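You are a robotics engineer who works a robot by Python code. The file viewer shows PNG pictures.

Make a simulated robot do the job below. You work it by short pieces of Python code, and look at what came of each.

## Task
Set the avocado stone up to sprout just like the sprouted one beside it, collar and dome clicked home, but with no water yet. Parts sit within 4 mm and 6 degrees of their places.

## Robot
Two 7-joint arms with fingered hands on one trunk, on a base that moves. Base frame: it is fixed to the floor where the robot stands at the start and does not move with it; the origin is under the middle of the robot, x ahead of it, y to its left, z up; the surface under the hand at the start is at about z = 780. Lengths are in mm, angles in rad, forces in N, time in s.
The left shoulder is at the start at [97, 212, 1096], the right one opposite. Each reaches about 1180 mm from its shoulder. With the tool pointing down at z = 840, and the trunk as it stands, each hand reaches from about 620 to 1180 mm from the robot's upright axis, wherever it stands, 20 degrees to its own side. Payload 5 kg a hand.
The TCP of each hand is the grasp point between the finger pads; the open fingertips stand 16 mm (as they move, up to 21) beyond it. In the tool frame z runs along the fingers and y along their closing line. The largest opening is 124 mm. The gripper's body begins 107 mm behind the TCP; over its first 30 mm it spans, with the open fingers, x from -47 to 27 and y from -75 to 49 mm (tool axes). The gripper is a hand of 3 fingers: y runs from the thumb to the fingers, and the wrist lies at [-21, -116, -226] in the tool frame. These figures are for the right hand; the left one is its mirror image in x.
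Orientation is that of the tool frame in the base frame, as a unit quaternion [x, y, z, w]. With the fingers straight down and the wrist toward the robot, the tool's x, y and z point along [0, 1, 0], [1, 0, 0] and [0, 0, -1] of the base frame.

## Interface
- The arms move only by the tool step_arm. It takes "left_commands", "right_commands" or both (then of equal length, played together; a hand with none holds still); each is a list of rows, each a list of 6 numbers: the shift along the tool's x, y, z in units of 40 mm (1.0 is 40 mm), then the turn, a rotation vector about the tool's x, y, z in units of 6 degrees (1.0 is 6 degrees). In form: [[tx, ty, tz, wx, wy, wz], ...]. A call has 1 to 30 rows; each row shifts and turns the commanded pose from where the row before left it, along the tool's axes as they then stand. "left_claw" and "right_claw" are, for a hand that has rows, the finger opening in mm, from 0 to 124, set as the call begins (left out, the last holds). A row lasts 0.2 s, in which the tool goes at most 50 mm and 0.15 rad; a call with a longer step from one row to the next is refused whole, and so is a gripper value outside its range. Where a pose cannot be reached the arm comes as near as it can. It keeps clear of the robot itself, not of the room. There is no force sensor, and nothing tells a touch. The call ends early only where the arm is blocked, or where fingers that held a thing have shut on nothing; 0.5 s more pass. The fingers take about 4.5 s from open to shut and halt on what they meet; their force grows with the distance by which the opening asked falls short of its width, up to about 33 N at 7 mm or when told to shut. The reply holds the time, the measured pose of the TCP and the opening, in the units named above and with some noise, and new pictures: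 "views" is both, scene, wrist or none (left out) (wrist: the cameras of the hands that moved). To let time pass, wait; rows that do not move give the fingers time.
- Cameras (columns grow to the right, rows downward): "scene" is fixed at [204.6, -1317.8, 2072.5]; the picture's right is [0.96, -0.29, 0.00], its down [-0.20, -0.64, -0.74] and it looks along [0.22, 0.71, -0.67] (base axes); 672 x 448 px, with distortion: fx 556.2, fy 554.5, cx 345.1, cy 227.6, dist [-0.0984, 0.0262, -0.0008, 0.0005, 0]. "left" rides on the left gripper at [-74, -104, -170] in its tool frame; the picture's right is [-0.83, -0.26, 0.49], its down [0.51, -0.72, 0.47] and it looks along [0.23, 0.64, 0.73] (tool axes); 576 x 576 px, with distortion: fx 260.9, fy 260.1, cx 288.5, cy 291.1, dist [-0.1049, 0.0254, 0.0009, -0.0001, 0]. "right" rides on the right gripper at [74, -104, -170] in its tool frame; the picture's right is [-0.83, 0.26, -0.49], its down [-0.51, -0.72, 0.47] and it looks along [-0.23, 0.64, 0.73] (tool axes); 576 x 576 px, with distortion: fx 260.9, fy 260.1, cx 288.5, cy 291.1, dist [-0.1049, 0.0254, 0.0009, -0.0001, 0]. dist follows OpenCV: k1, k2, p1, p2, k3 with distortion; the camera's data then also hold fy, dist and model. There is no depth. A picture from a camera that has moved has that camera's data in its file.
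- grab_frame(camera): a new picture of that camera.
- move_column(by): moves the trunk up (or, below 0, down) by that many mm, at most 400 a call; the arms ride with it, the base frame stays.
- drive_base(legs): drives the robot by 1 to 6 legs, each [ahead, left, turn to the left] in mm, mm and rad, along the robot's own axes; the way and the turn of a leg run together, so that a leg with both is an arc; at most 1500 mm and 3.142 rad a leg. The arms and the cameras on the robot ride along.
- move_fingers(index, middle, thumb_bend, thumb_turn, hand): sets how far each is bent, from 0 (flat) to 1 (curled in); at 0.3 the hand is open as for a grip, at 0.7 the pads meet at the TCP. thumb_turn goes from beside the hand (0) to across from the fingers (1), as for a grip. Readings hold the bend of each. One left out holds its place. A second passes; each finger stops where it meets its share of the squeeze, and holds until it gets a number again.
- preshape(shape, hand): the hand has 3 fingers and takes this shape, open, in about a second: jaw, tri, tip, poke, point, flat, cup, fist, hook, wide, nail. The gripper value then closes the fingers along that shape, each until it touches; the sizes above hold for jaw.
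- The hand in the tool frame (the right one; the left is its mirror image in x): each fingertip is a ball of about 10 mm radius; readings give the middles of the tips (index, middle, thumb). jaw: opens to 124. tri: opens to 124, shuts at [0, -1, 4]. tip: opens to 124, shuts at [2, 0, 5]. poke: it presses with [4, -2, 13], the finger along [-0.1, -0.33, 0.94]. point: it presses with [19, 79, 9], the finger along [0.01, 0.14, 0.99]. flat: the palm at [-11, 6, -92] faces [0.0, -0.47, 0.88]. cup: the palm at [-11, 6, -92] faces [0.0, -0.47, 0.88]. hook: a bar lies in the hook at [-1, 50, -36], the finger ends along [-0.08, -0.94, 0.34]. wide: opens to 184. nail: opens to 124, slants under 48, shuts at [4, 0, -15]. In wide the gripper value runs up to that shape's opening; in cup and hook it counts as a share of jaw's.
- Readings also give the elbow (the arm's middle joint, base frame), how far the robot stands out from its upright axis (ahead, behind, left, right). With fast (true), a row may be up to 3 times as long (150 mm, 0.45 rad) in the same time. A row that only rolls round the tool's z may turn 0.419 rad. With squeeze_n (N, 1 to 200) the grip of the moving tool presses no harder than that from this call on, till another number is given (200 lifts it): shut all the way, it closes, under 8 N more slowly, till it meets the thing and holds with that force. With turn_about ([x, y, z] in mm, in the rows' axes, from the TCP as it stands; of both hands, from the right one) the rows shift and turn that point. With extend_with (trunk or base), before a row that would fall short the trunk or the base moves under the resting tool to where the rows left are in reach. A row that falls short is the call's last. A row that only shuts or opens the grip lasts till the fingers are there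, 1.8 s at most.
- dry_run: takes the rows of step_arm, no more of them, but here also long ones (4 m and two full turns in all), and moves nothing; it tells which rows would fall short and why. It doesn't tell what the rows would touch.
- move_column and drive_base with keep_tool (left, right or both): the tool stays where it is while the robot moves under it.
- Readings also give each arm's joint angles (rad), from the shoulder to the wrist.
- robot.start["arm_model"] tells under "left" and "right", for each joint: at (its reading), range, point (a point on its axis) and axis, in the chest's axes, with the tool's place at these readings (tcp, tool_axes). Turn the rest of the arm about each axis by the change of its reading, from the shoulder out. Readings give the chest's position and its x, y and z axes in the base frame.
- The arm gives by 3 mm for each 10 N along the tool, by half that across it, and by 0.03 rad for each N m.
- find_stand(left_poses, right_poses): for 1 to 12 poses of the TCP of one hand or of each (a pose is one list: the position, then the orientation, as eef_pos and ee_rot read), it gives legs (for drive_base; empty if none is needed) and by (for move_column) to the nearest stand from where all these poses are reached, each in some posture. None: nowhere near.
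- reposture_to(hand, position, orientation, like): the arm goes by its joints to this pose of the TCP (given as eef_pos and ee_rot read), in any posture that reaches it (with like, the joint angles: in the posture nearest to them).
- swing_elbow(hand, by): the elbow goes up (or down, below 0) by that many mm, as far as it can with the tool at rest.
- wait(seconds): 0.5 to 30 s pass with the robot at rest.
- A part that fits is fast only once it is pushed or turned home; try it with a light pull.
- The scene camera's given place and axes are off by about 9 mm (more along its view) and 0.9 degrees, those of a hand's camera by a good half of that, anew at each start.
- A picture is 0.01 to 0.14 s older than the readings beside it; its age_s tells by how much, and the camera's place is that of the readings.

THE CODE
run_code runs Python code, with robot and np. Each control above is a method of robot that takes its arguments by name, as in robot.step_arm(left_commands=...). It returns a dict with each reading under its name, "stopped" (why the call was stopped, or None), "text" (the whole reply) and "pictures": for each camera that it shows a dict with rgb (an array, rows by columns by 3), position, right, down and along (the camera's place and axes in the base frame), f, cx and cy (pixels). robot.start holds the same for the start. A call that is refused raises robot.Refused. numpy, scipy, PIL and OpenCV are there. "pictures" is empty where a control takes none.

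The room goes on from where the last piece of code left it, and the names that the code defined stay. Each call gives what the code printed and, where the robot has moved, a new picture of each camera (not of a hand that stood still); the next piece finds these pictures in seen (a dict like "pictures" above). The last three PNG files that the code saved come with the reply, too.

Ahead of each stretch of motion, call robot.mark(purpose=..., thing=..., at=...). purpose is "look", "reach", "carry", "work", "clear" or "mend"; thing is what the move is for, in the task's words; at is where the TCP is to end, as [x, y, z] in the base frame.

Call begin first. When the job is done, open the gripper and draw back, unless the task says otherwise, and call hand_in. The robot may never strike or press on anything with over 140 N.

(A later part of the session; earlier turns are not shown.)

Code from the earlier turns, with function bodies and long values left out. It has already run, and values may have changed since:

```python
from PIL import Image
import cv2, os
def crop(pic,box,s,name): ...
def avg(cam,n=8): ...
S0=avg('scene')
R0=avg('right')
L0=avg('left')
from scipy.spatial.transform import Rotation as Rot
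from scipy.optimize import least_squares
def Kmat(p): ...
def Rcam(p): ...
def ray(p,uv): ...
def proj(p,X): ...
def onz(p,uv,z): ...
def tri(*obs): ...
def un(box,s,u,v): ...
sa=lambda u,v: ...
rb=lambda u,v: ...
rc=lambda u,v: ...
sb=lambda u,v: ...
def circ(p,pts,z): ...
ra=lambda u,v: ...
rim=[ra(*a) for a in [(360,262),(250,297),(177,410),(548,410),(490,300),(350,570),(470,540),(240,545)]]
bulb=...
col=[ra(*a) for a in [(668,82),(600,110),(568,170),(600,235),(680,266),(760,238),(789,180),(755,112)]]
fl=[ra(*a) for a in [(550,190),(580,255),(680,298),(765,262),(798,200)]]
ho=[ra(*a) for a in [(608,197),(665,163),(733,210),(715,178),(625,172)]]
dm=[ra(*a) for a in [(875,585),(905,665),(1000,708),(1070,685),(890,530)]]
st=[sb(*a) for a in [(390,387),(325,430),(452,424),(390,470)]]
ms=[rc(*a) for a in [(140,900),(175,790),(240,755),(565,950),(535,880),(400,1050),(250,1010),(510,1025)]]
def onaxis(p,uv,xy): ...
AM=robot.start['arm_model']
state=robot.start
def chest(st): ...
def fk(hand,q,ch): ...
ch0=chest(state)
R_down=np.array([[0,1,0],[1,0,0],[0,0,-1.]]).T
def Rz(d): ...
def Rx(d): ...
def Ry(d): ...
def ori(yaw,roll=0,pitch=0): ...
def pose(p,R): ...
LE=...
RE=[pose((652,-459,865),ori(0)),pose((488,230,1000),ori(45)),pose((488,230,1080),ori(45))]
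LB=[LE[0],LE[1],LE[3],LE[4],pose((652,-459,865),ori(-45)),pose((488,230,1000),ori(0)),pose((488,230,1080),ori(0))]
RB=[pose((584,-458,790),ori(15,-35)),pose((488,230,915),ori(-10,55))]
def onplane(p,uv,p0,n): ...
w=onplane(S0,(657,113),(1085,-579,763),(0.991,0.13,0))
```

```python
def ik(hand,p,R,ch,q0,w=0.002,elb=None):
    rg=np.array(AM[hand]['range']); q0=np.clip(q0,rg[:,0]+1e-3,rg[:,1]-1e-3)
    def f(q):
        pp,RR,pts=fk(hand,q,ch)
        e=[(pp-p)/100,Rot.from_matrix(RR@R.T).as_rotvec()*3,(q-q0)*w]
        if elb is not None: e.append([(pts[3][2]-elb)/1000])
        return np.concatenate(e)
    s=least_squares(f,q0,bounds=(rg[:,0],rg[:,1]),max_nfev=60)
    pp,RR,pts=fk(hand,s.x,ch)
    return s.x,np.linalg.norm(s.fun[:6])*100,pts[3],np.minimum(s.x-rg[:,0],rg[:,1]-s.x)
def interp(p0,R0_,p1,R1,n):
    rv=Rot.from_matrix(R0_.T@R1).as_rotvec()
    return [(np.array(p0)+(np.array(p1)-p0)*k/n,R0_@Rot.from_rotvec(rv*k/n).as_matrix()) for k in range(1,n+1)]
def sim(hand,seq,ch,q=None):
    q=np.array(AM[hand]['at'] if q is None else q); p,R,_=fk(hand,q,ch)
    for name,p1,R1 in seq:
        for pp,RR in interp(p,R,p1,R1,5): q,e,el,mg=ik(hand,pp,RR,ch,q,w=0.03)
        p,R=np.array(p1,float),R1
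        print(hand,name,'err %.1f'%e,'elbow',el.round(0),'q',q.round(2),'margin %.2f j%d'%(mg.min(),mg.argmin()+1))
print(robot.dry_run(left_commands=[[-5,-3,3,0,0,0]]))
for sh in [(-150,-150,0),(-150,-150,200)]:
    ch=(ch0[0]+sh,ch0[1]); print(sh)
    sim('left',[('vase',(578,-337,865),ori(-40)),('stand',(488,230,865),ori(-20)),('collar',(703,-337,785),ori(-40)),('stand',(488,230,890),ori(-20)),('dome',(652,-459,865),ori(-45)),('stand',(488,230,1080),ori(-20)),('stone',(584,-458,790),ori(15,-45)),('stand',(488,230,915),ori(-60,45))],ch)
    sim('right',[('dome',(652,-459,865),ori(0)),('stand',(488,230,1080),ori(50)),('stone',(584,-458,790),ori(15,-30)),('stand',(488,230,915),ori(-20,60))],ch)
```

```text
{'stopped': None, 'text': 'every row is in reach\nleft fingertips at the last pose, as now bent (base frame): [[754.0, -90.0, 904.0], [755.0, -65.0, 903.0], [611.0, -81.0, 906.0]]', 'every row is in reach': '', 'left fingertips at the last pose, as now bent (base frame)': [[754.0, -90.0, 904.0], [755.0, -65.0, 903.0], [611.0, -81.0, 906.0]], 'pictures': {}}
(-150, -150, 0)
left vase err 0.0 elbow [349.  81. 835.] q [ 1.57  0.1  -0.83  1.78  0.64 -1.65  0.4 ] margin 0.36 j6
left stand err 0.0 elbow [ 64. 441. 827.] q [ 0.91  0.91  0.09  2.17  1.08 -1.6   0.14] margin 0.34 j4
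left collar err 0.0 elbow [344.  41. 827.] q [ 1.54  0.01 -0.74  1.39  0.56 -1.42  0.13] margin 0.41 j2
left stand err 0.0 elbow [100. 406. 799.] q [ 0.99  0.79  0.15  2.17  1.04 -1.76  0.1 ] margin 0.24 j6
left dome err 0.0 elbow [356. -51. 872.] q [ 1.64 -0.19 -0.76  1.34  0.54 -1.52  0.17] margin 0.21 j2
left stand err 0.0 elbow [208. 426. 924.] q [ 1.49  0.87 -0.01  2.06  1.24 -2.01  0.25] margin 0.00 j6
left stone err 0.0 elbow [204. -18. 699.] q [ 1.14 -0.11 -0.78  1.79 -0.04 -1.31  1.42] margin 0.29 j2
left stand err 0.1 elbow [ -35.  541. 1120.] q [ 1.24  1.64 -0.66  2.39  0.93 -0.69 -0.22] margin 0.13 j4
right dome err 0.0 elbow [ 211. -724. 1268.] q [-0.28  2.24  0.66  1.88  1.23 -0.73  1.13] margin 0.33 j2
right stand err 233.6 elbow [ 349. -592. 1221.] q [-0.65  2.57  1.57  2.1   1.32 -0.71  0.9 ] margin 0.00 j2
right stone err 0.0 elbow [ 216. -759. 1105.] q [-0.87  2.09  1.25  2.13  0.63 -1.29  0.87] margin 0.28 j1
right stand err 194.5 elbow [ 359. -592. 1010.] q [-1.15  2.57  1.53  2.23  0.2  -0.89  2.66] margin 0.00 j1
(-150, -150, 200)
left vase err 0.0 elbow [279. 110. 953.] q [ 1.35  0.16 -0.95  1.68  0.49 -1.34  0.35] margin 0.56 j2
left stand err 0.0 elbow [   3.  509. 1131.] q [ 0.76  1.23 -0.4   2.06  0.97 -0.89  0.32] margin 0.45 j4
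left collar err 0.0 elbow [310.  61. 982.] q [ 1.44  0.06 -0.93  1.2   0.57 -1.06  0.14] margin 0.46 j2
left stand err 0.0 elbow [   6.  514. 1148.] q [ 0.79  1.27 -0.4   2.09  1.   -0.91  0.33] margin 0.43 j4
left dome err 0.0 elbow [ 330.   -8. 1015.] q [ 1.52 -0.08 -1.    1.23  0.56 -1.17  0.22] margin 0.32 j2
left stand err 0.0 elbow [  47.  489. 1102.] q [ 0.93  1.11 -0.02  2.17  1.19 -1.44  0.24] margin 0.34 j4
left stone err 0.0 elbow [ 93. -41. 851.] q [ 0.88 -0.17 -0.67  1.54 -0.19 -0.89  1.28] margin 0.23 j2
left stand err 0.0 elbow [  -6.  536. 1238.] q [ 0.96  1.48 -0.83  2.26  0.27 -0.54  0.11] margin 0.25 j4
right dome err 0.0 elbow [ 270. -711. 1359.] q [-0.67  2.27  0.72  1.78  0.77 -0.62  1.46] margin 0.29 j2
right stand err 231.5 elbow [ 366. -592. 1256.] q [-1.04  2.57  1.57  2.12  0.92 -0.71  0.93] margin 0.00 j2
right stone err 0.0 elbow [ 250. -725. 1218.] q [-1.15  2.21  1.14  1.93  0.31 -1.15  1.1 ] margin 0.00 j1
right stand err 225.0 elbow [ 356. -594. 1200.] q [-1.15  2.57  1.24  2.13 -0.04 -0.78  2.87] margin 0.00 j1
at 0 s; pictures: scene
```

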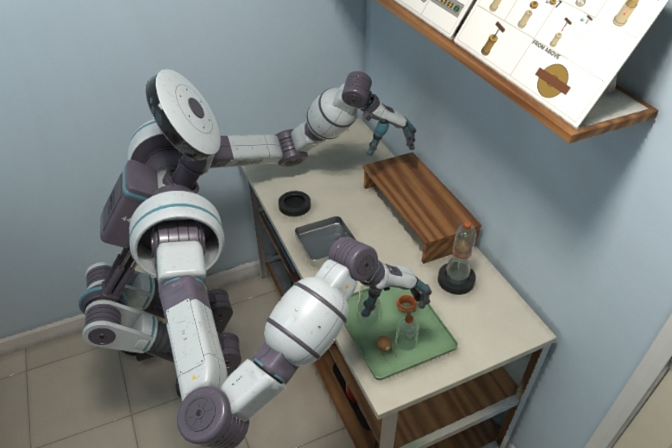

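```python
def scan(hand,p,R,ch,seed=(1.2,0.4,-0.3,1.7,0.6,-1.3,0.3)):
    out=[]
    for z in (ch[0][2]-400,ch[0][2]-300,ch[0][2]-200,ch[0][2]-100,ch[0][2]):
        q,e,el,mg=ik(hand,np.array(p,float),R,ch,np.array(seed),elb=z)
        if e<1.5 and abs(el[2]-z)<50: out.append('   %s q%s m%.2f j%d'%(el.round(0),q.round(1),mg.min(),mg.argmin()+1))
    return '\n'.join(out)
ch=(ch0[0]+(-150,-120,180),Ry(20)); print(ch0[1])
for h,n,p,R in [('left','vase',(578,-337,865),ori(-40)),('left','stand',(488,230,865),ori(-10)),('left','domeup',(488,230,1080),ori(-10)),('left','stone',(584,-458,790),ori(15,-40)),('left','stoneplace',(488,230,915),ori(-60,50)),
  ('right','dome',(652,-459,865),ori(10)),('right','domeup',(488,230,1080),ori(50)),('right','domeplace',(488,230,1000),ori(50)),('right','stone',(584,-458,790),ori(15,-25)),('right','stoneplace',(488,230,915),ori(-10,65))]:
    print(h,n); print(scan(h,p,R,ch))
```

```text
[[ 0.8122  0.      0.5834]
 [ 0.      1.      0.    ]
 [-0.5834  0.      0.8122]]
left vase
   [217.  25. 888.] q[ 0.9 -0.1 -0.7  1.7  0.2 -1.5  0.1] m0.31 j2
   [326. 147. 988.] q[ 1.2  0.2 -1.1  1.7  0.6 -1.3  0.5] m0.58 j2
   [ 380.  180. 1088.] q[ 1.5  0.3 -1.4  1.7  0.7 -1.1  0.8] m0.66 j2
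   [ 413.  177. 1188.] q[ 1.7  0.3 -1.8  1.7  0.8 -0.9  1. ] m0.65 j2
   [ 427.  143. 1288.] q[ 2.   0.2 -2.   1.7  0.9 -0.7  1.2] m0.52 j3
left stand
   [ -5. 363. 888.] q[ 0.4  0.6  0.1  2.2  0.6 -1.5  0.1] m0.36 j4
   [ -5. 469. 988.] q[ 0.4  0.9 -0.1  2.2  0.7 -1.2  0.4] m0.36 j4
   [  15.  526. 1088.] q[ 0.5  1.2 -0.4  2.2  0.8 -1.1  0.6] m0.36 j4
   [  49.  552. 1188.] q[ 1.   1.4 -1.1  2.2  0.8 -0.9  0.8] m0.36 j4
   [  95.  549. 1288.] q[ 2.1  1.3 -2.3  2.2  0.7 -0.7  1.1] m0.29 j3
left domeup
   [156. 342. 927.] q[ 0.8  0.5  0.2  2.2  0.7 -2.   0.1] m0.00 j6
   [115. 434. 988.] q[ 0.8  0.8  0.1  2.2  0.9 -1.8  0.3] m0.20 j6
   [  76.  512. 1088.] q[ 0.8  1.1 -0.1  2.2  1.1 -1.5  0.5] m0.27 j4
   [  55.  551. 1188.] q[ 1.   1.3 -0.4  2.2  1.1 -1.3  0.6] m0.27 j4
   [  44.  562. 1288.] q[ 2.   1.4 -1.6  2.2  1.2 -1.1  0.7] m0.27 j4
left stone
   [222.  54. 888.] q[ 0.9 -0.  -1.1  1.5 -0.1 -1.1  1.7] m0.39 j2
   [330.  98. 988.] q[ 1.3  0.1 -1.5  1.5  0.1 -1.1  2.1] m0.49 j2
   [ 389.   87. 1088.] q[ 1.5  0.1 -1.8  1.5  0.2 -1.   2.5] m0.46 j2
   [ 418.   41. 1188.] q[ 1.8 -0.  -2.1  1.5  0.3 -1.   2.8] m0.20 j7
   [ 419.   -2. 1245.] q[ 1.9 -0.1 -2.3  1.5  0.4 -0.9  3. ] m0.00 j7
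left stoneplace
   [-92. 364. 888.] q[ 0.2  0.6  0.2  2.3  0.6 -1.  -1. ] m0.18 j4
   [-82. 470. 988.] q[ 0.1  0.9  0.   2.3  0.5 -0.9 -0.7] m0.18 j4
   [ -51.  531. 1088.] q[ 0.2  1.2 -0.2  2.3  0.4 -0.7 -0.3] m0.18 j4
   [  -4.  560. 1188.] q[ 0.5  1.4 -0.7  2.3  0.2 -0.7  0.1] m0.18 j4
   [  56.  560. 1288.] q[ 2.3  1.4 -2.5  2.3 -0.1 -0.7  0.6] m0.05 j3
right dome
   [ 148. -522.  888.] q[ 0.7  0.4 -0.   1.8  0.5 -1.5 -0.1] m0.53 j6
   [ 141. -660.  988.] q[ 0.8  0.8 -0.4  1.8  0.7 -1.2  0.3] m0.76 j4
   [ 157. -719. 1088.] q[ 1.1  1.  -0.9  1.8  0.9 -1.   0.5] m0.76 j4
   [ 183. -741. 1188.] q[ 1.5  1.1 -1.5  1.8  0.9 -0.8  0.7] m0.76 j4
   [ 218. -729. 1288.] q[ 2.   1.  -2.1  1.8  1.  -0.6  0.9] m0.45 j3
right domeup
   [ 279. -142.  988.] q[ 1.1 -0.4 -0.7  1.7  0.3 -1.8  0.2] m0.05 j2
   [ 383. -255. 1088.] q[ 1.5 -0.1 -1.1  1.7  0.7 -1.6  0.5] m0.31 j2
   [ 420. -299. 1188.] q[ 1.7  0.  -1.3  1.7  0.9 -1.4  0.7] m0.41 j2
   [ 430. -315. 1288.] q[ 1.9  0.  -1.5  1.7  1.1 -1.2  0.9] m0.44 j2
right domeplace
   [ 209. -124.  934.] q[ 0.9 -0.4 -0.7  1.7  0.1 -1.7 -0. ] m0.00 j2
   [ 316. -229.  988.] q[ 1.2 -0.2 -1.   1.7  0.5 -1.6  0.4] m0.25 j2
   [ 387. -291. 1088.] q[ 1.5 -0.  -1.2  1.7  0.8 -1.4  0.6] m0.39 j2
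   [ 420. -314. 1188.] q[ 1.7  0.  -1.5  1.7  0.9 -1.2  0.8] m0.44 j2
   [ 429. -311. 1288.] q[ 1.9  0.  -1.7  1.7  1.1 -1.   1. ] m0.43 j2
right stone
   [  60. -584.  888.] q[ 0.5  0.6 -0.3  1.9  0.2 -1.3  0. ] m0.57 j4
   [  99. -681.  988.] q[ 0.7  0.9 -0.7  1.9  0.3 -1.2  0.4] m0.57 j4
   [ 147. -724. 1088.] q[ 1.1  1.  -1.2  1.9  0.3 -1.1  0.7] m0.57 j4
   [ 201. -729. 1188.] q[ 1.6  1.1 -1.8  1.9  0.4 -1.1  1. ] m0.57 j4
   [ 262. -696. 1288.] q[ 2.   0.9 -2.4  1.9  0.4 -0.9  1.3] m0.20 j3
right stoneplace
   [ 221. -375.  888.] q[ 0.9  0.2 -1.2  1.9 -0.2 -0.9  2.1] m0.56 j2
   [ 323. -403.  988.] q[ 1.3  0.2 -1.5  1.9 -0.2 -1.   2.5] m0.46 j7
   [ 385. -390. 1088.] q[ 1.5  0.2 -1.8  1.9 -0.2 -1.   2.9] m0.12 j7
at 0 s; pictures: none, as the robot has not moved
```

```python
from scipy.interpolate import PchipInterpolator
from scipy.spatial.transform import Slerp
def cur(hand,st=None):
    st=st or state
    return np.array(st[hand+'_eef_pos'],float),Rot.from_quat(st[hand+'_ee_rot']).as_matrix()
CMD={h:cur(h) for h in ('left','right')}
def dense(start,wps,blend=40):
    # polyline with rounded corners; orientation slerped along the same parameter
    P_=[np.array(start[0],float)]+[np.array(w[0],float) for w in wps]; Rs=[start[1]]+[w[1] for w in wps]
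    L=[max(np.linalg.norm(P_[i+1]-P_[i]),Rot.from_matrix(Rs[i].T@Rs[i+1]).magnitude()*330,1e-3) for i in range(len(wps))]
    s=np.concatenate([[0],np.cumsum(L)]); u=np.linspace(0,s[-1],max(int(s[-1]),20)+1)
    pos=np.stack([np.interp(u,s,[p[k] for p in P_]) for k in range(3)],1)
    q=Slerp(s,Rot.from_matrix(Rs))(u).as_quat()
    for i in range(1,len(q)):
        if q[i]@q[i-1]<0:q[i]=-q[i]
    if len(wps)>1:
        X=np.hstack([pos,q]); Y=X.copy(); n=len(u); k=int(blend/(u[1]-u[0]))
        for i in range(n):
            w=min(k,i,n-1-i); Y[i]=X[i-w:i+w+1].mean(0)
        pos,q=Y[:,:3],Y[:,3:]
    return pos,Rot.from_quat(q)
def plan(hand,wps,v=42,n=None,blend=40,start=None):
    start=start or CMD[hand]; pos,R=dense(start,wps,blend)
    d=np.maximum(np.linalg.norm(np.diff(pos,axis=0),axis=1),(R[:-1].inv()*R[1:]).magnitude()*330)+1e-9
    s=np.concatenate([[0],np.cumsum(d)])
    def prof(n):
        k=np.arange(n); return np.minimum(1,np.minimum(k+1,n-k)/3)
    if n is None:
        n=1
        while s[-1]/prof(n).sum()>v: n+=1
    t=np.clip(np.cumsum(prof(n))/prof(n).sum()*s[-1],0,s[-1])
    pp=np.stack([np.interp(t,s,pos[:,k]) for k in range(3)],1); RR=Slerp(s,R)(t).as_matrix()
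    rows=[];p0,R0_=start
    for p1,R1 in zip(pp,RR):
        rows.append([*map(float,R0_.T@(p1-p0)/40),*map(float,Rot.from_matrix(R0_.T@R1).as_rotvec()/np.radians(6))]); p0,R0_=p1,R1
    return rows,(p0,R0_)
LOG=[]
def report(r,hands):
    global state
    state=r; LOG.append(r)
    print('t',r['time'],'stopped',r['stopped'],'chest',r['chest position'])
    for h in hands:
        p,R=cur(h); print(h,p,'err',(p-CMD[h][0]).round(1),'rot err deg',np.degrees(Rot.from_matrix(R@CMD[h][1].T).as_rotvec()).round(2),'w',r[h+'_width'],'tips',r[h+'_fingertips'],'elbow',r[h+'_elbow'],'q',r[h+'_joint angles'])
def go(hand,wps,claw=None,v=42,blend=40,dry=False,**kw):
    rows,end=plan(hand,wps,v,blend=blend)
    t=robot.dry_run(**{hand+'_commands':rows})['text']
    if dry or 'every row is in reach' not in t:
        print(len(rows),'rows; DRY:',t); return None
    a={hand+'_commands':rows}
    if claw is not None: a[hand+'_claw']=claw
    r=robot.step_arm(**a,**kw); CMD[hand]=end; report(r,[hand]); return r
def grip(hand,w,n=1,**kw):
    r=robot.step_arm(**{hand+'_commands':[[0]*6]*n,hand+'_claw':w},**kw); report(r,[hand]); return r
Rd=ori(15); domexy=np.array([652.3,-459.2,0])
tgt=domexy+Rd[:,0]*3
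robot.mark(purpose='reach',thing='dome',at=[tgt[0],tgt[1],830])
r=go('right',[(tgt+[0,0,905],Rd)],claw=90,v=35)
R1=avg('right'); S1=avg('scene')
crop(R1,(0,0,576,576),2,'a.png'); crop(S1,(340,210,490,370),8,'b.png')
print(r['text'])
```

```text
t 1.6 stopped None chest [81.1, -0.2, 1108.0]
right [ 651.8 -456.8  905.3] err [ 0.3 -0.5  0.3] rot err deg [-0.07 -0.09 -0.05] w 86.7 tips [[8.4, 53.6, 4.6], [-16.3, 54.2, 5.5], [-0.3, -54.8, 2.7]] elbow [142.0, -688.2, 1127.5] q [0.346, 1.635, 0.312, 2.056, 1.459, -0.946, 0.302]
time: 1.6
left_eef_pos: [803.0, 119.6, 1027.4]
left_ee_rot: [0.707, 0.707, 0.0, -0.001]
left_width: 124.0
left_shape: jaw
left_bend: [0.3, 0.3, 0.3, 0.97]
left_fingertips: [[-9.5, 70.8, 3.7], [16.7, 71.9, 5.0], [0.1, -71.7, 2.3]]
left_joint angles: [1.724, 0.386, -0.527, 1.841, 0.602, -2.011, 0.653]
left_elbow: [514.0, 374.4, 920.2]
right_eef_pos: [651.8, -456.8, 905.3]
right_ee_rot: [0.609, 0.793, 0.0, 0.001]
right_width: 86.7
right_shape: jaw
right_bend: [0.41, 0.41, 0.43, 0.99]
right_fingertips: [[8.4, 53.6, 4.6], [-16.3, 54.2, 5.5], [-0.3, -54.8, 2.7]]
right_joint angles: [0.346, 1.635, 0.312, 2.056, 1.459, -0.946, 0.302]
right_elbow: [142.0, -688.2, 1127.5]
right joints allow a turn about the tool's z of: [2.967, -3.316]
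trunk travel left (down, up): [-285.0, 279.0]
robot x, y, heading: [-1.9, -0.1, 0.002]
stands out: [898.0, 296.0, 463.0, 770.0]
chest position: [81.1, -0.2, 1108.0]
chest axes: [[0.8123, 0.0001, -0.5833], [0.0001, 1.0, 0.0003], [0.5833, -0.0003, 0.8123]]
at 2 s; pictures: scene, right, a.png, b.png
```

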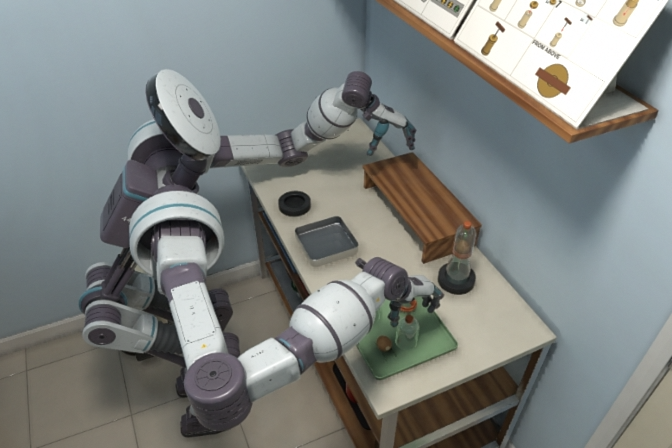

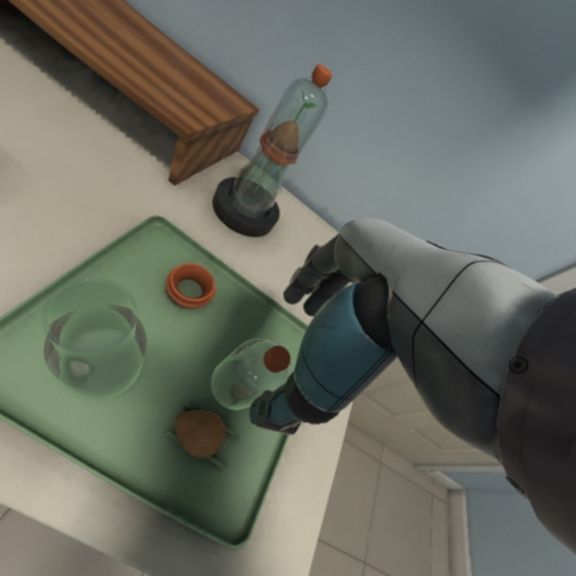

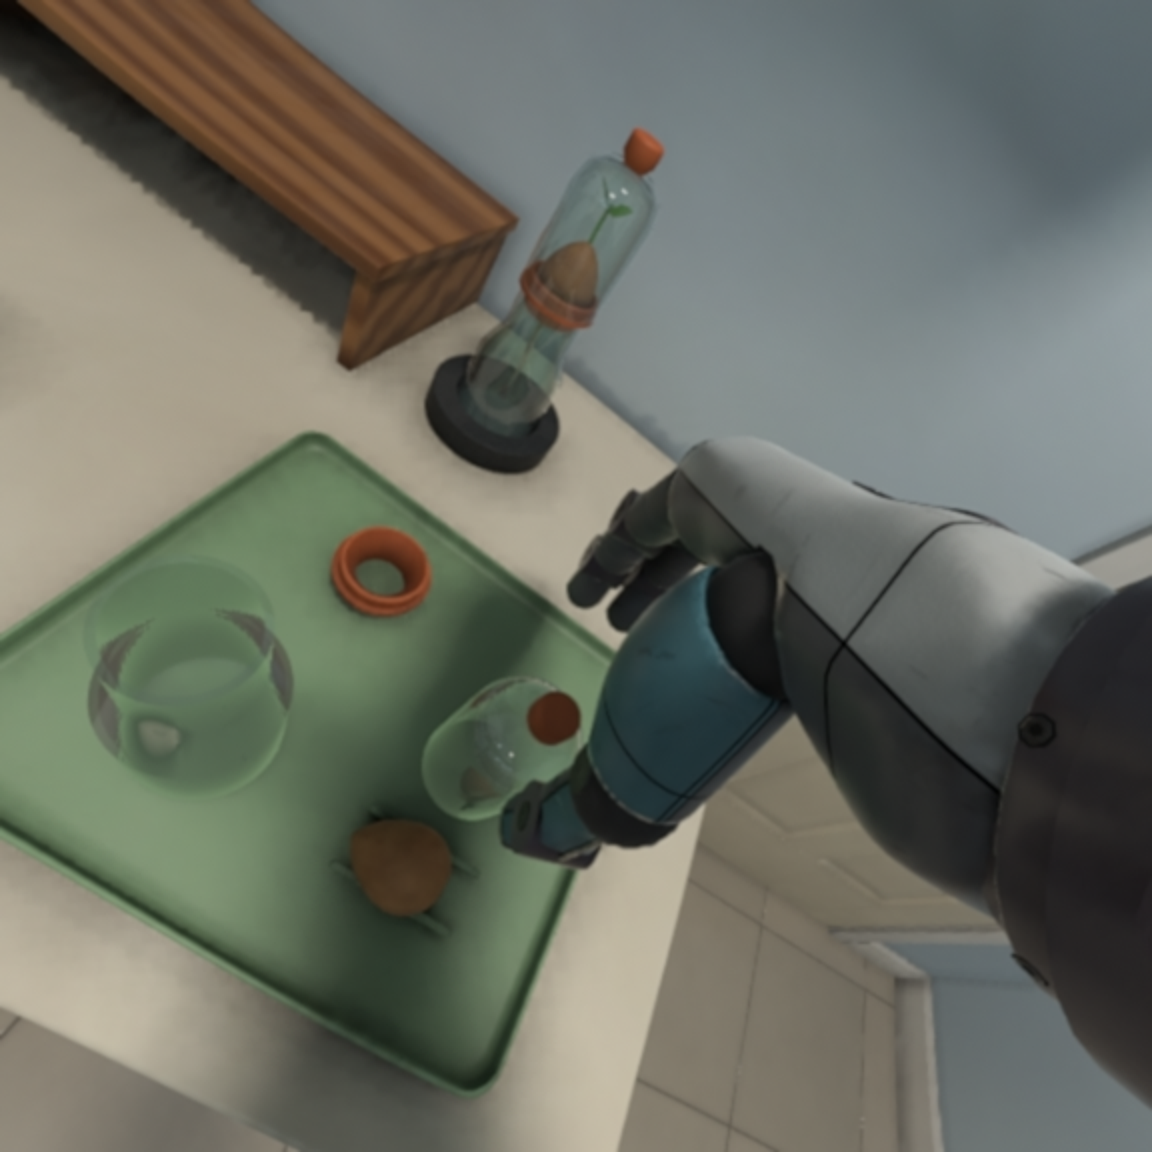

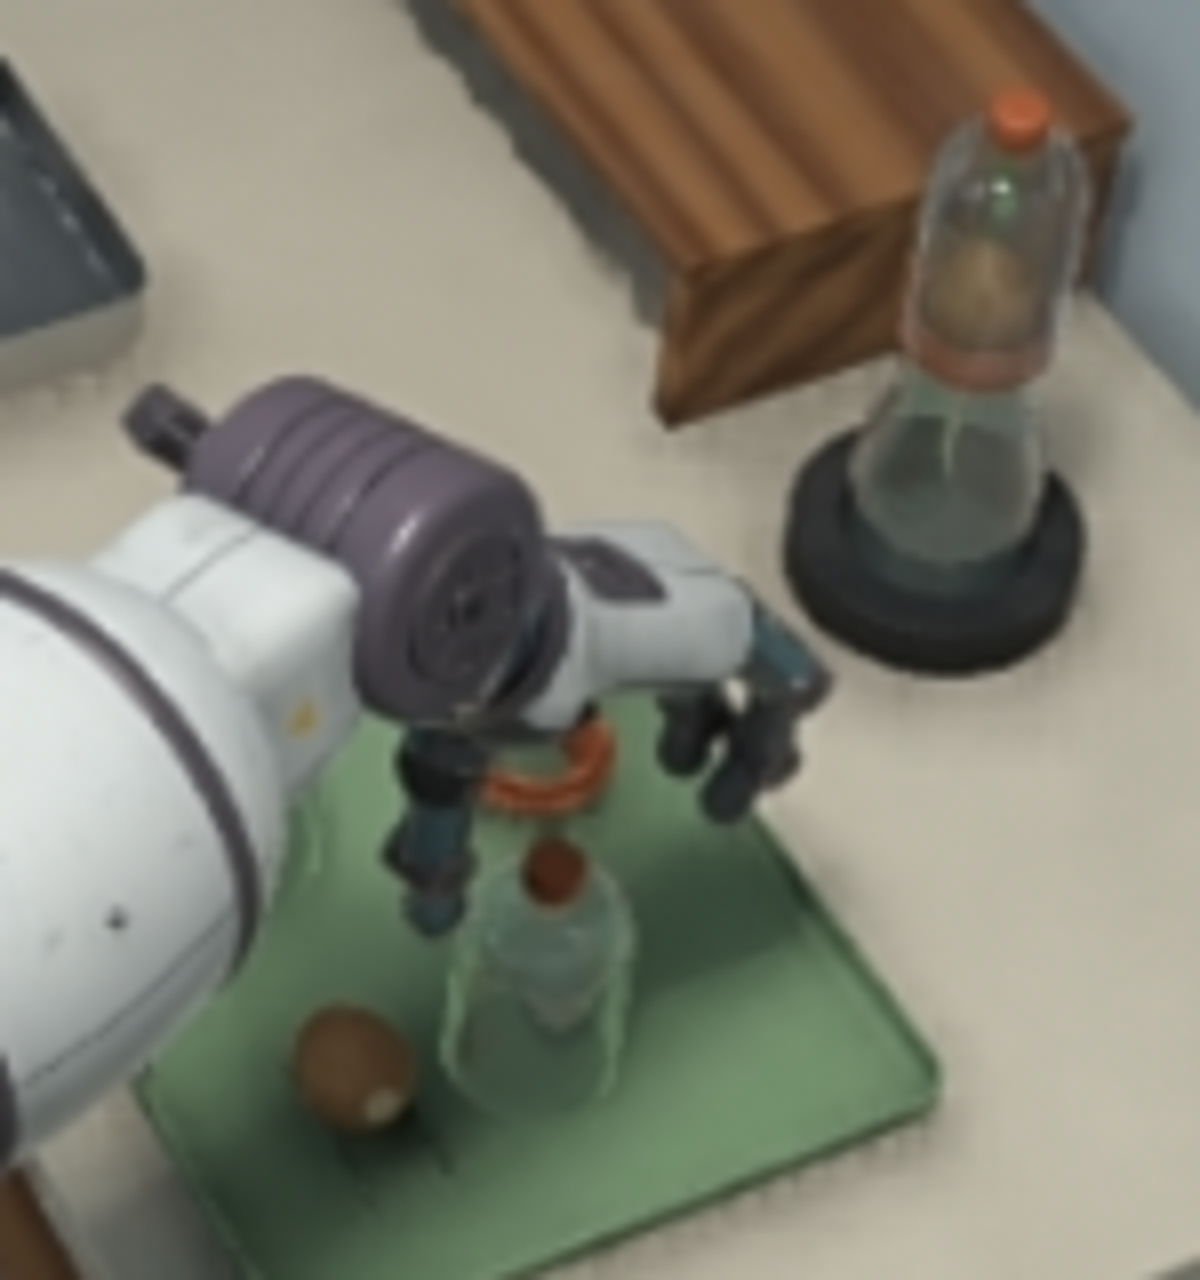

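```python
from PIL import ImageDraw
def over(pic,box,s,name,curves=(),pts=(),gain=1.0,stretch=False):
    a=np.asarray(pic['rgb'],float)[box[1]:box[3],box[0]:box[2]]
    if stretch:
        lo,hi=np.percentile(a,1),np.percentile(a,99.5); a=(a-lo)/(hi-lo)*255
    a=cv2.resize(a*gain,None,fx=s,fy=s,interpolation=cv2.INTER_CUBIC)
    im=Image.fromarray(np.clip(a,0,255).astype(np.uint8)); d=ImageDraw.Draw(im)
    cols=['red','yellow','cyan','magenta','white','blue']
    for i,c in enumerate(curves):
        uv=(proj(pic,c)+0.5-box[:2])*s
        for u,v in uv: d.ellipse([u-1,v-1,u+1,v+1],fill=cols[i%6])
    for X in pts:
        u,v=((proj(pic,X)+0.5-box[:2])*s)[0]; d.line([u-6,v,u+6,v],fill='lime'); d.line([u,v-6,u,v+6],fill='lime')
    im.save(name)
def ring(c,r,n=(0,0,1),k=48):
    n=np.array(n,float);n/=np.linalg.norm(n);a=np.cross(n,[1,0.01,0.02]);a/=np.linalg.norm(a);b=np.cross(n,a);t=np.linspace(0,2*np.pi,k,endpoint=False)
    return np.array(c)+r*(np.outer(np.cos(t),a)+np.outer(np.sin(t),b))
def tipsW(hand,st=None):
    st=st or state; p,R=cur(hand,st); return p+np.array(st[hand+'_fingertips'])@R.T
def balls(pic,hand,st=None): return [ring(t,10,t-pic['position'],24) for t in tipsW(hand,st)]
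st1=state
over(R1,(150,240,350,480),5,'a.png',balls(R1,'right')+[ring((652.3,-459.2,767),31.3),ring((652.3,-459.2,874),11),ring((703,-336.7,787),27)],gain=1.4)
over(S1,(370,270,460,360),10,'b.png',balls(S1,'right'),gain=1.4)
over(S1,(350,100,440,170),10,'c.png',balls(S1,'left'),gain=1.4)
def blob(pic,box,thr=0.22,dbg=False):
    a=np.asarray(pic['rgb'],float)[box[1]:box[3],box[0]:box[2]]
    a=cv2.resize(a,None,fx=4,fy=4,interpolation=cv2.INTER_CUBIC)
    f=a[...,0]-a[...,1]; lo,hi=np.percentile(f,10),np.percentile(f,90)
    m=(f>(lo+hi)/2).astype(np.uint8); cs,_=cv2.findContours(m,cv2.RETR_EXTERNAL,cv2.CHAIN_APPROX_NONE); c=max(cs,key=cv2.contourArea); M=cv2.moments(c)
    cen=(np.array([M['m10'],M['m01']])/M['m00']+0.5)/4-0.5+box[:2]
    return cen,(c[:,0,:]+0.5)/4-0.5+box[:2]
k0=blob(R0,(236,308,266,338))[0];k1=blob(R1,(257,339,297,379))[0];ks=blob(S0,(402,311,417,326))[0]
print('knob',tri((R0,k0),(R1,k1)),tri((R1,k1),(S0,ks)))
m0=blob(R0,(230,75,258,104))[0];m1=blob(R1,(306,60,338,92))[0];ms_=blob(S0,(461,219,474,231))[0]
print('mknob',tri((R0,m0),(R1,m1)),tri((R1,m1),(S0,ms_)))
c0=blob(R0,(145,258,199,306))[0];c1=blob(R1,(160,258,222,314))[0];cs_=blob(S0,(393,292,420,314))[0]
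print('collar',tri((R0,c0),(R1,c1)),tri((R1,c1),(S0,cs_)))
s0=blob(R0,(182,366,232,408))[0];s1=blob(R1,(168,403,232,464))[0];ss=blob(S0,(373,332,395,355))[0]
print('stone',tri((R0,s0),(R1,s1)),tri((R1,s1),(S0,ss)))
for pic,st in ((R0,robot.start),(R1,st1)):
    p,R=cur('right',st); print(R.T@(pic['position']-p),(Rcam(pic)@R).round(4))
```

```text
knob (array([ 669.8, -465.1,  840.3]), [0.3, 0.3]) (array([ 652.6, -458.6,  868. ]), [0.5, 0.5])
mknob (array([ 886.3, -286. , 1005.5]), [0.7, 0.7]) (array([ 892.9, -282.5, 1004.3]), [0.5, 0.5])
collar (array([ 688. , -340.8,  802.2]), [0.1, 0.1]) (array([ 702.5, -334.1,  775.5]), [0.5, 0.5])
stone (array([ 580.7, -455.3,  793.4]), [0.6, 0.6]) (array([ 583.3, -456.7,  781.2]), [0.6, 0.6])
[  74.2 -102.7 -168.7] [[-0.8295  0.2621 -0.4932]
 [-0.5082 -0.7205  0.4719]
 [-0.2317  0.642   0.7308]]
[  74.46374845 -102.4903188  -167.84333386] [[-0.83    0.2598 -0.4936]
 [-0.5068 -0.7208  0.4728]
 [-0.2329  0.6426  0.73  ]]
at 2 s; pictures: a.png, b.png, c.png
```

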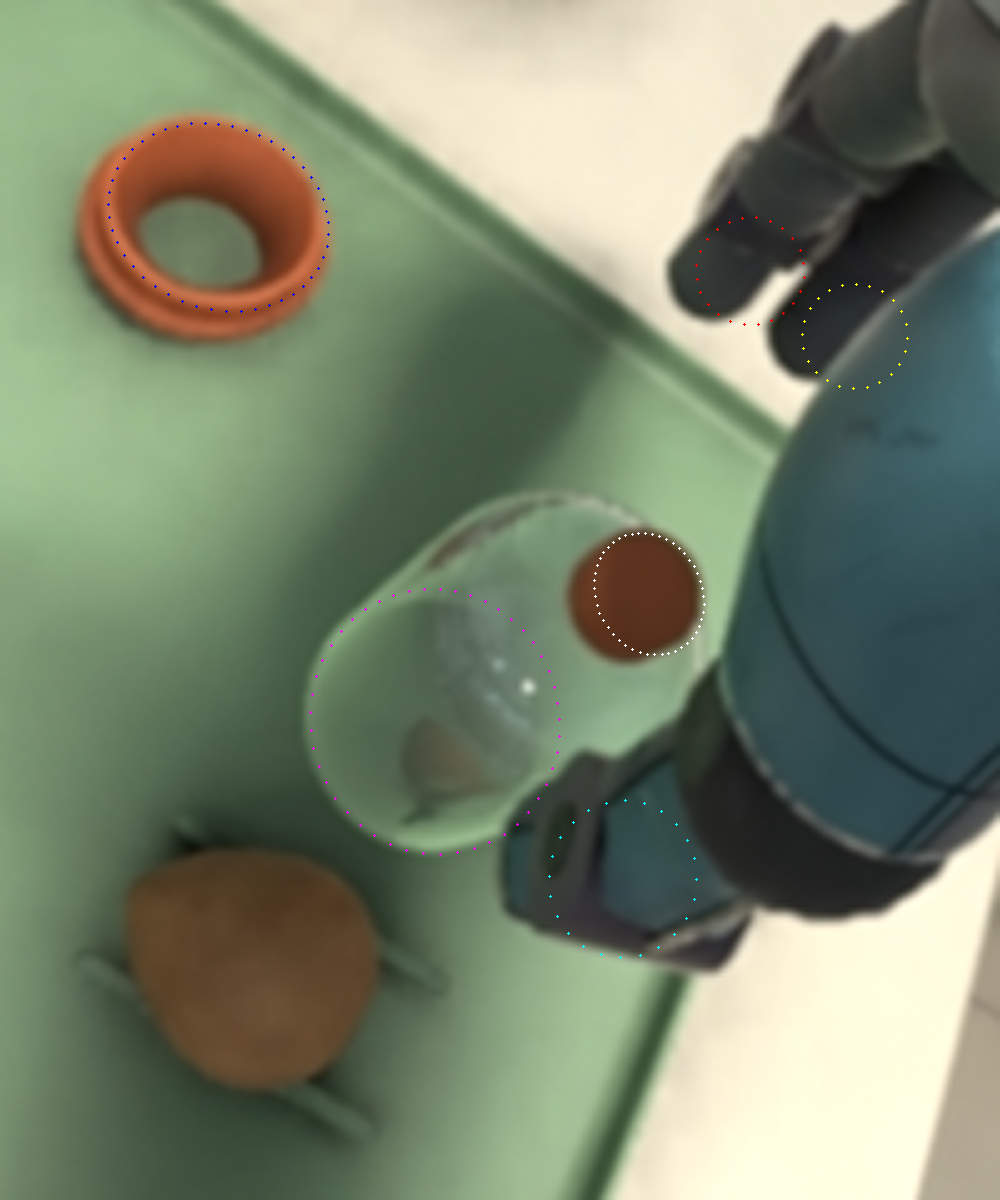

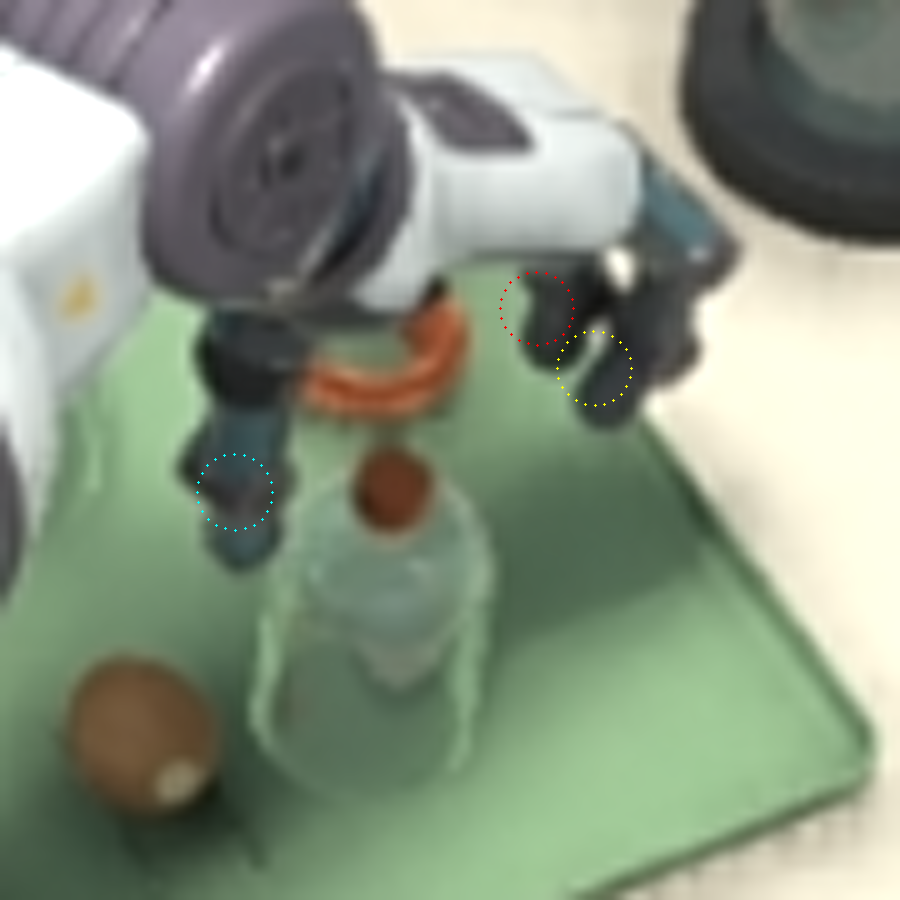

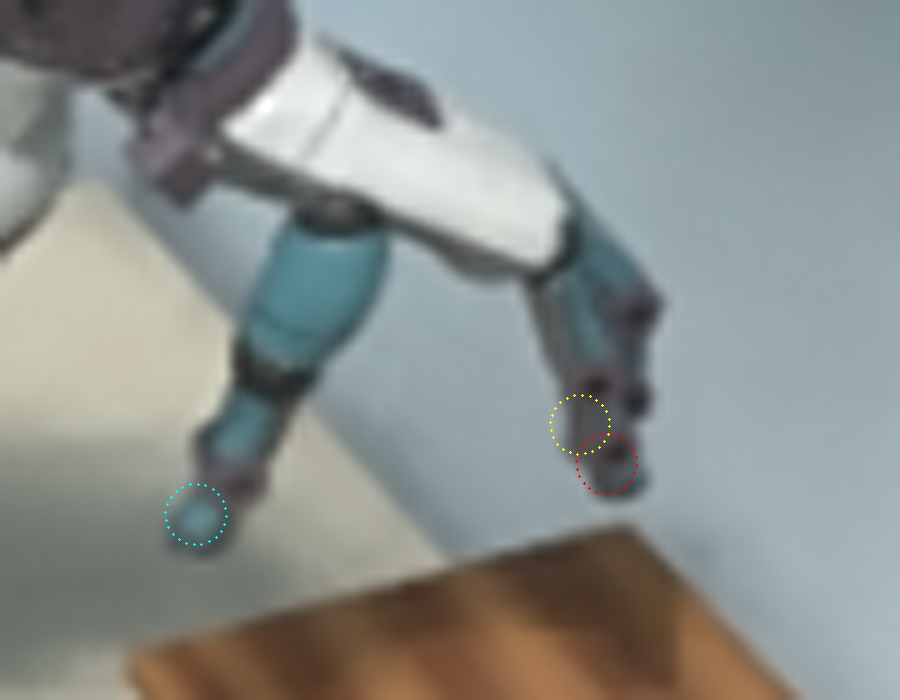

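```python
print([robot.grab_frame(camera='right')['pictures']['right']['position'] for i in range(3)])
def sheet(items,name,h=14,s=10,cols=4,gain=1.3):
    W=2*h*s; rows=(len(items)+cols-1)//cols; im=Image.new('RGB',(W*cols,W*rows))
    for i,(pic,uv) in enumerate(items):
        M=np.array([[1/s,0,uv[0]-(W/2)/s],[0,1/s,uv[1]-(W/2)/s]])
        a=cv2.warpAffine(np.asarray(pic['rgb'],np.float32),M,(W,W),flags=cv2.INTER_CUBIC|cv2.WARP_INVERSE_MAP)
        t=Image.fromarray(np.clip(a*gain,0,255).astype(np.uint8)); d=ImageDraw.Draw(t); c=W/2
        d.line([c-5,c,c+5,c],fill='lime');d.line([c,c-5,c,c+5],fill='lime'); d.text((3,3),'%d (%.1f,%.1f)'%(i,*uv),fill='red'); d.rectangle([0,0,W-1,W-1],outline='white')
        im.paste(t,((i%cols)*W,(i//cols)*W))
    im.save(name)
items=[(R0,(131,195)),(R1,(174,184)),(S0,(423.2,262.8)),(L0,(555,295)),
(R0,(192.8,107.8)),(R1,(259,109)),(S0,(481,225)),(L0,(449,175)),
(R0,(134,154)),(R1,(187,139)),(S0,(425,244)),(L0,(267,467)),
(L0,(272,284)),(R0,(297,282)),(S0,(364.5,188)),(L0,(122,453))]
sheet(items,'a.png')
print(proj(L0,tipsW('left',robot.start)),proj(R0,tipsW('right',robot.start)))
```

```text
[array([ 533.3, -411.1, 1072.9]), array([ 533.3, -411.1, 1072.9]), array([ 533.3, -411.1, 1072.9])]
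[[275.38710922 281.30626869]
 [254.47561696 294.56308884]
 [312.38694605 440.74916193]] [[303.9958969  280.4968452 ]
 [323.00604068 293.47946523]
 [264.68110567 441.01828103]]
at 2 s; pictures: a.png
```

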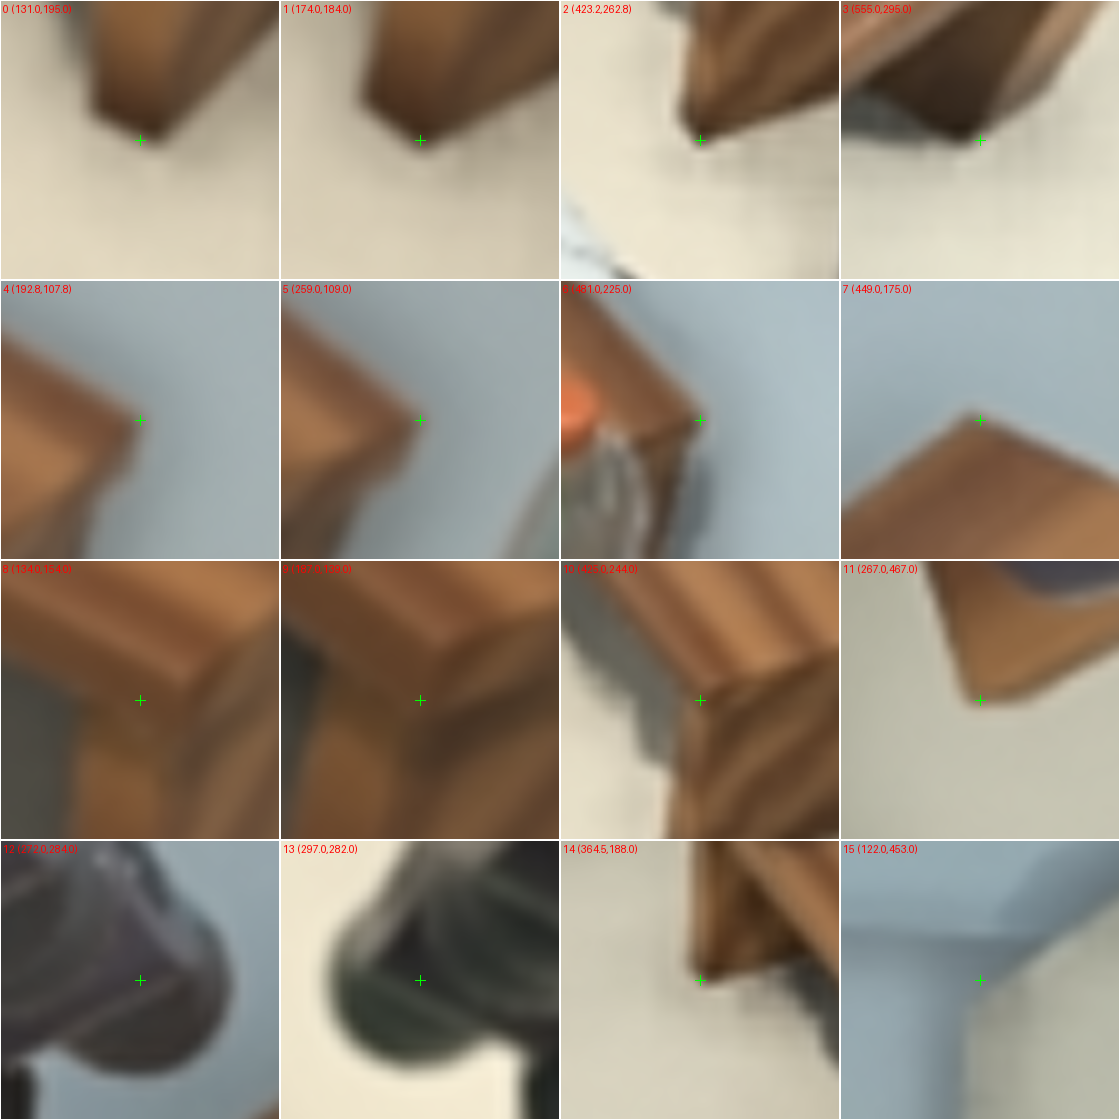

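```python
VIEWS={'R0':(R0,'right'),'R1':(R1,'right'),'L0':(L0,'left'),'S':(S0,'scene')}
OBS={ # name: [(view,uv,sigma)]
'knob':[('R0',k0,.3),('R1',k1,.3),('S',ks,.3)],'mknob':[('R0',m0,.3),('R1',m1,.3),('S',ms_,.3)],
'collar':[('R0',c0,.5),('R1',c1,.5),('S',cs_,.5)],'stone':[('R0',s0,.6),('R1',s1,.6),('S',ss,.5)],
'rfoot':[('R0',(132.8,195.9),.4),('R1',(174.1,185.2),.4),('S',(423.3,263.6),.4)],
'rfoot2':[('R0',(126,192.4),.4),('R1',(168,180.3),.4),('S',(421.1,260.7),.5),('L0',(553.6,295.8),.5)],
'rback':[('R0',(193,108),.4),('R1',(259.4,109),.4),('S',(481.6,225),.4),('L0',(448.1,173.8),.4)],
'rfront':[('R0',(138.6,152.8),.8),('R1',(189.5,134.5),.8),('S',(426,243.6),.8)],
'lfoot':[('L0',(265.8,467.8),.6),('S',(363.4,187),.8)],
}
KNOWN=[] # (view,X,uv,sigma)
tw=tipsW('right',st1); tl=tipsW('left',st1)
KNOWN+=[('R1',tw[0],un((150,240),5,712,276),1.2),('R1',tw[1],un((150,240),5,813,336),1.2),('R0',tipsW('right',robot.start)[0],(296.6,282),1.2),('L0',tipsW('left',robot.start)[0],(272,284.3),1.2)]
KNOWN+=[('S',tw[i],un((370,270),10,*a),.6) for i,a in enumerate([(555,335),(606,395),(241,535)])]
KNOWN+=[('S',tl[2],un((350,100),10,198,528),.6),('S',tl[0],un((350,100),10,620,474),.6)]
CAL={c:np.zeros(6) for c in ('left','right','scene')}
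def fix(pic,c):
    if isinstance(c,str): c=CAL[c]
    R=Rcam(pic); q=dict(pic); q['position']=pic['position']+R.T@c[:3]; R2=Rot.from_rotvec(c[3:]).as_matrix()@R
    q['right'],q['down'],q['along']=R2; return q
def BA(verbose=True):
    global PTS,VN
    names=[n for n in OBS if len(OBS[n])>1]; cams=list(CAL); vs=[v for v in VIEWS if v!='S']
    X0=[tri(*[(fix(*VIEWS[v]),uv) for v,uv,s in OBS[n]])[0] for n in names]
    x0=np.concatenate([np.concatenate([CAL[c] for c in cams]),np.zeros(6*len(vs)),np.ravel(X0)])
    sg={'left':[3]*3+[.0055]*3,'right':[3]*3+[.0055]*3,'scene':[5,5,9,.009,.009,.009]}
    def f(x):
        C=dict(zip(cams,x[:18].reshape(3,6))); N=dict(zip(vs,x[18:18+6*len(vs)].reshape(-1,6))); X=x[18+6*len(vs):].reshape(-1,3)
        V={v:fix(p,C[c]+N.get(v,0)) for v,(p,c) in VIEWS.items()}
        e=[C[c]/sg[c] for c in cams]+[N[v]/([.4]*3+[.0015]*3) for v in vs]
        for v in V:
            A=[(X[i],uv,s) for i,n in enumerate(names) for vv,uv,s in OBS[n] if vv==v]+[(Xk,uv,s) for vv,Xk,uv,s in KNOWN if vv==v]
            if A: e.append(((proj(V[v],[a[0] for a in A])-np.array([a[1] for a in A]))/np.array([[a[2]] for a in A])).ravel())
        return np.concatenate(e)
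    s=least_squares(f,x0,x_scale='jac',loss='soft_l1',f_scale=2); x=s.x
    cov=np.sqrt(np.diag(np.linalg.inv(s.jac.T@s.jac)))
    for i,c in enumerate(cams): CAL[c]=x[6*i:6*i+6]; print(c,CAL[c][:3].round(1),np.degrees(CAL[c][3:]).round(2))
    VN=dict(zip(vs,x[18:18+6*len(vs)].reshape(-1,6)))
    PTS=dict(zip(names,x[18+6*len(vs):].reshape(-1,3))); sd=cov[18+6*len(vs):].reshape(-1,3)
    print('chi2',round(2*s.cost,1),'dof',len(s.fun)-len(x))
    if verbose:
        for n,d in zip(names,sd): print(n,PTS[n].round(1),d.round(1))
BA()
def V(v): return fix(VIEWS[v][0],CAL[VIEWS[v][1]]+VN.get(v,0))
dm1=[un((150,240),5,*a) for a in [(304,720),(325,650),(320,790),(370,838),(430,853),(490,838)]]
for z in (772,777,782): print(z,circ(V('R1'),dm1,z),circ(V('R0'),dm,z))
```

```text
left [ 2.2 -1.4  4.7] [-0.36 -0.25 -0.12]
right [  5.4  -0.4 -10.9] [-0.16 -0.23  0.24]
scene [ 3.5  0.6 11.3] [-0.25  0.19 -0.07]
chi2 54.6 dof 47
knob [ 646.3 -461.1  885. ] [1.1 0.7 1.6]
mknob [ 883.9 -287.  1016.8] [1.7 1.2 1.4]
collar [ 693.5 -340.7  797.3] [2.  1.3 3.4]
stone [ 578.  -459.6  801.4] [1.3 0.9 2.7]
rfoot [ 812.9 -191.   782.7] [2.7 2.4 3.4]
rfoot2 [ 811.8 -178.1  782.4] [1.8 1.7 2.5]
rback [1016.  -169.   880.7] [2.  1.6 2. ]
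rfront [ 811.  -195.1  877. ] [4.  3.2 3.6]
lfoot [784.4 377.5 679.8] [ 4.2  9.4 11.4]
772 (array([ 649.4, -463.1,   31. ]), 0.25) (array([ 651.8, -463.5,   31.8]), 0.15)
777 (array([ 647.4, -462.3,   30.5]), 0.24) (array([ 649.6, -462.7,   31.4]), 0.15)
782 (array([ 645.5, -461.5,   30.1]), 0.24) (array([ 647.3, -461.9,   31. ]), 0.15)
at 2 s; pictures: none, as the robot has not moved
```

```python
del OBS['lfoot']; BA()
for z in (777,782): print(z,circ(V('R1'),dm1,z),circ(V('R0'),dm,z))
c=np.array([*PTS['knob'][:2],0])
prof=[(782,30.5),(800,29.5),(820,28.5),(840,27.5),(855,26.5),(868,21),(876,10),(892,11)]
cv_=[ring(c+[0,0,z],r_) for z,r_ in prof]
over(V('R1'),(195,320,310,425),9,'a.png',cv_,gain=1.3)
over(V('S'),(385,305,430,360),16,'b.png',cv_,gain=1.3)
c=np.array([*PTS['mknob'][:2],PTS['mknob'][2]-PTS['knob'][2]])
over(V('R1'),(205,55,345,245),7,'c.png',[ring(c+[0,0,z],r_) for z,r_ in prof],gain=1.3)
```

```text
left [ 2.7 -2.7  1.9] [ 0.01 -0.1   0.04]
right [  5.4  -0.4 -10.5] [-0.15 -0.25  0.24]
scene [ 0.7  0.4 13.5] [-0.23  0.07 -0.09]
chi2 36.3 dof 46
knob [ 646.3 -461.1  885.2] [1.1 0.7 1.6]
mknob [ 884.  -287.2 1016.5] [1.7 1.2 1.3]
collar [ 693.7 -340.8  797.3] [2.  1.3 3.4]
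stone [ 578.1 -459.5  801.7] [1.3 0.9 2.7]
rfoot [ 813.6 -190.8  781.9] [2.6 2.4 3.4]
rfoot2 [ 811.1 -179.   783.1] [1.6 1.6 2.4]
rback [1016.6 -169.   880.2] [1.9 1.5 1.9]
rfront [ 811.5 -195.1  876.6] [4.  3.2 3.6]
777 (array([ 647.6, -462.4,   30.5]), 0.25) (array([ 649.7, -462.7,   31.4]), 0.15)
782 (array([ 645.6, -461.6,   30. ]), 0.24) (array([ 647.4, -462. ,   31. ]), 0.15)
at 2 s; pictures: a.png, b.png, c.png
```

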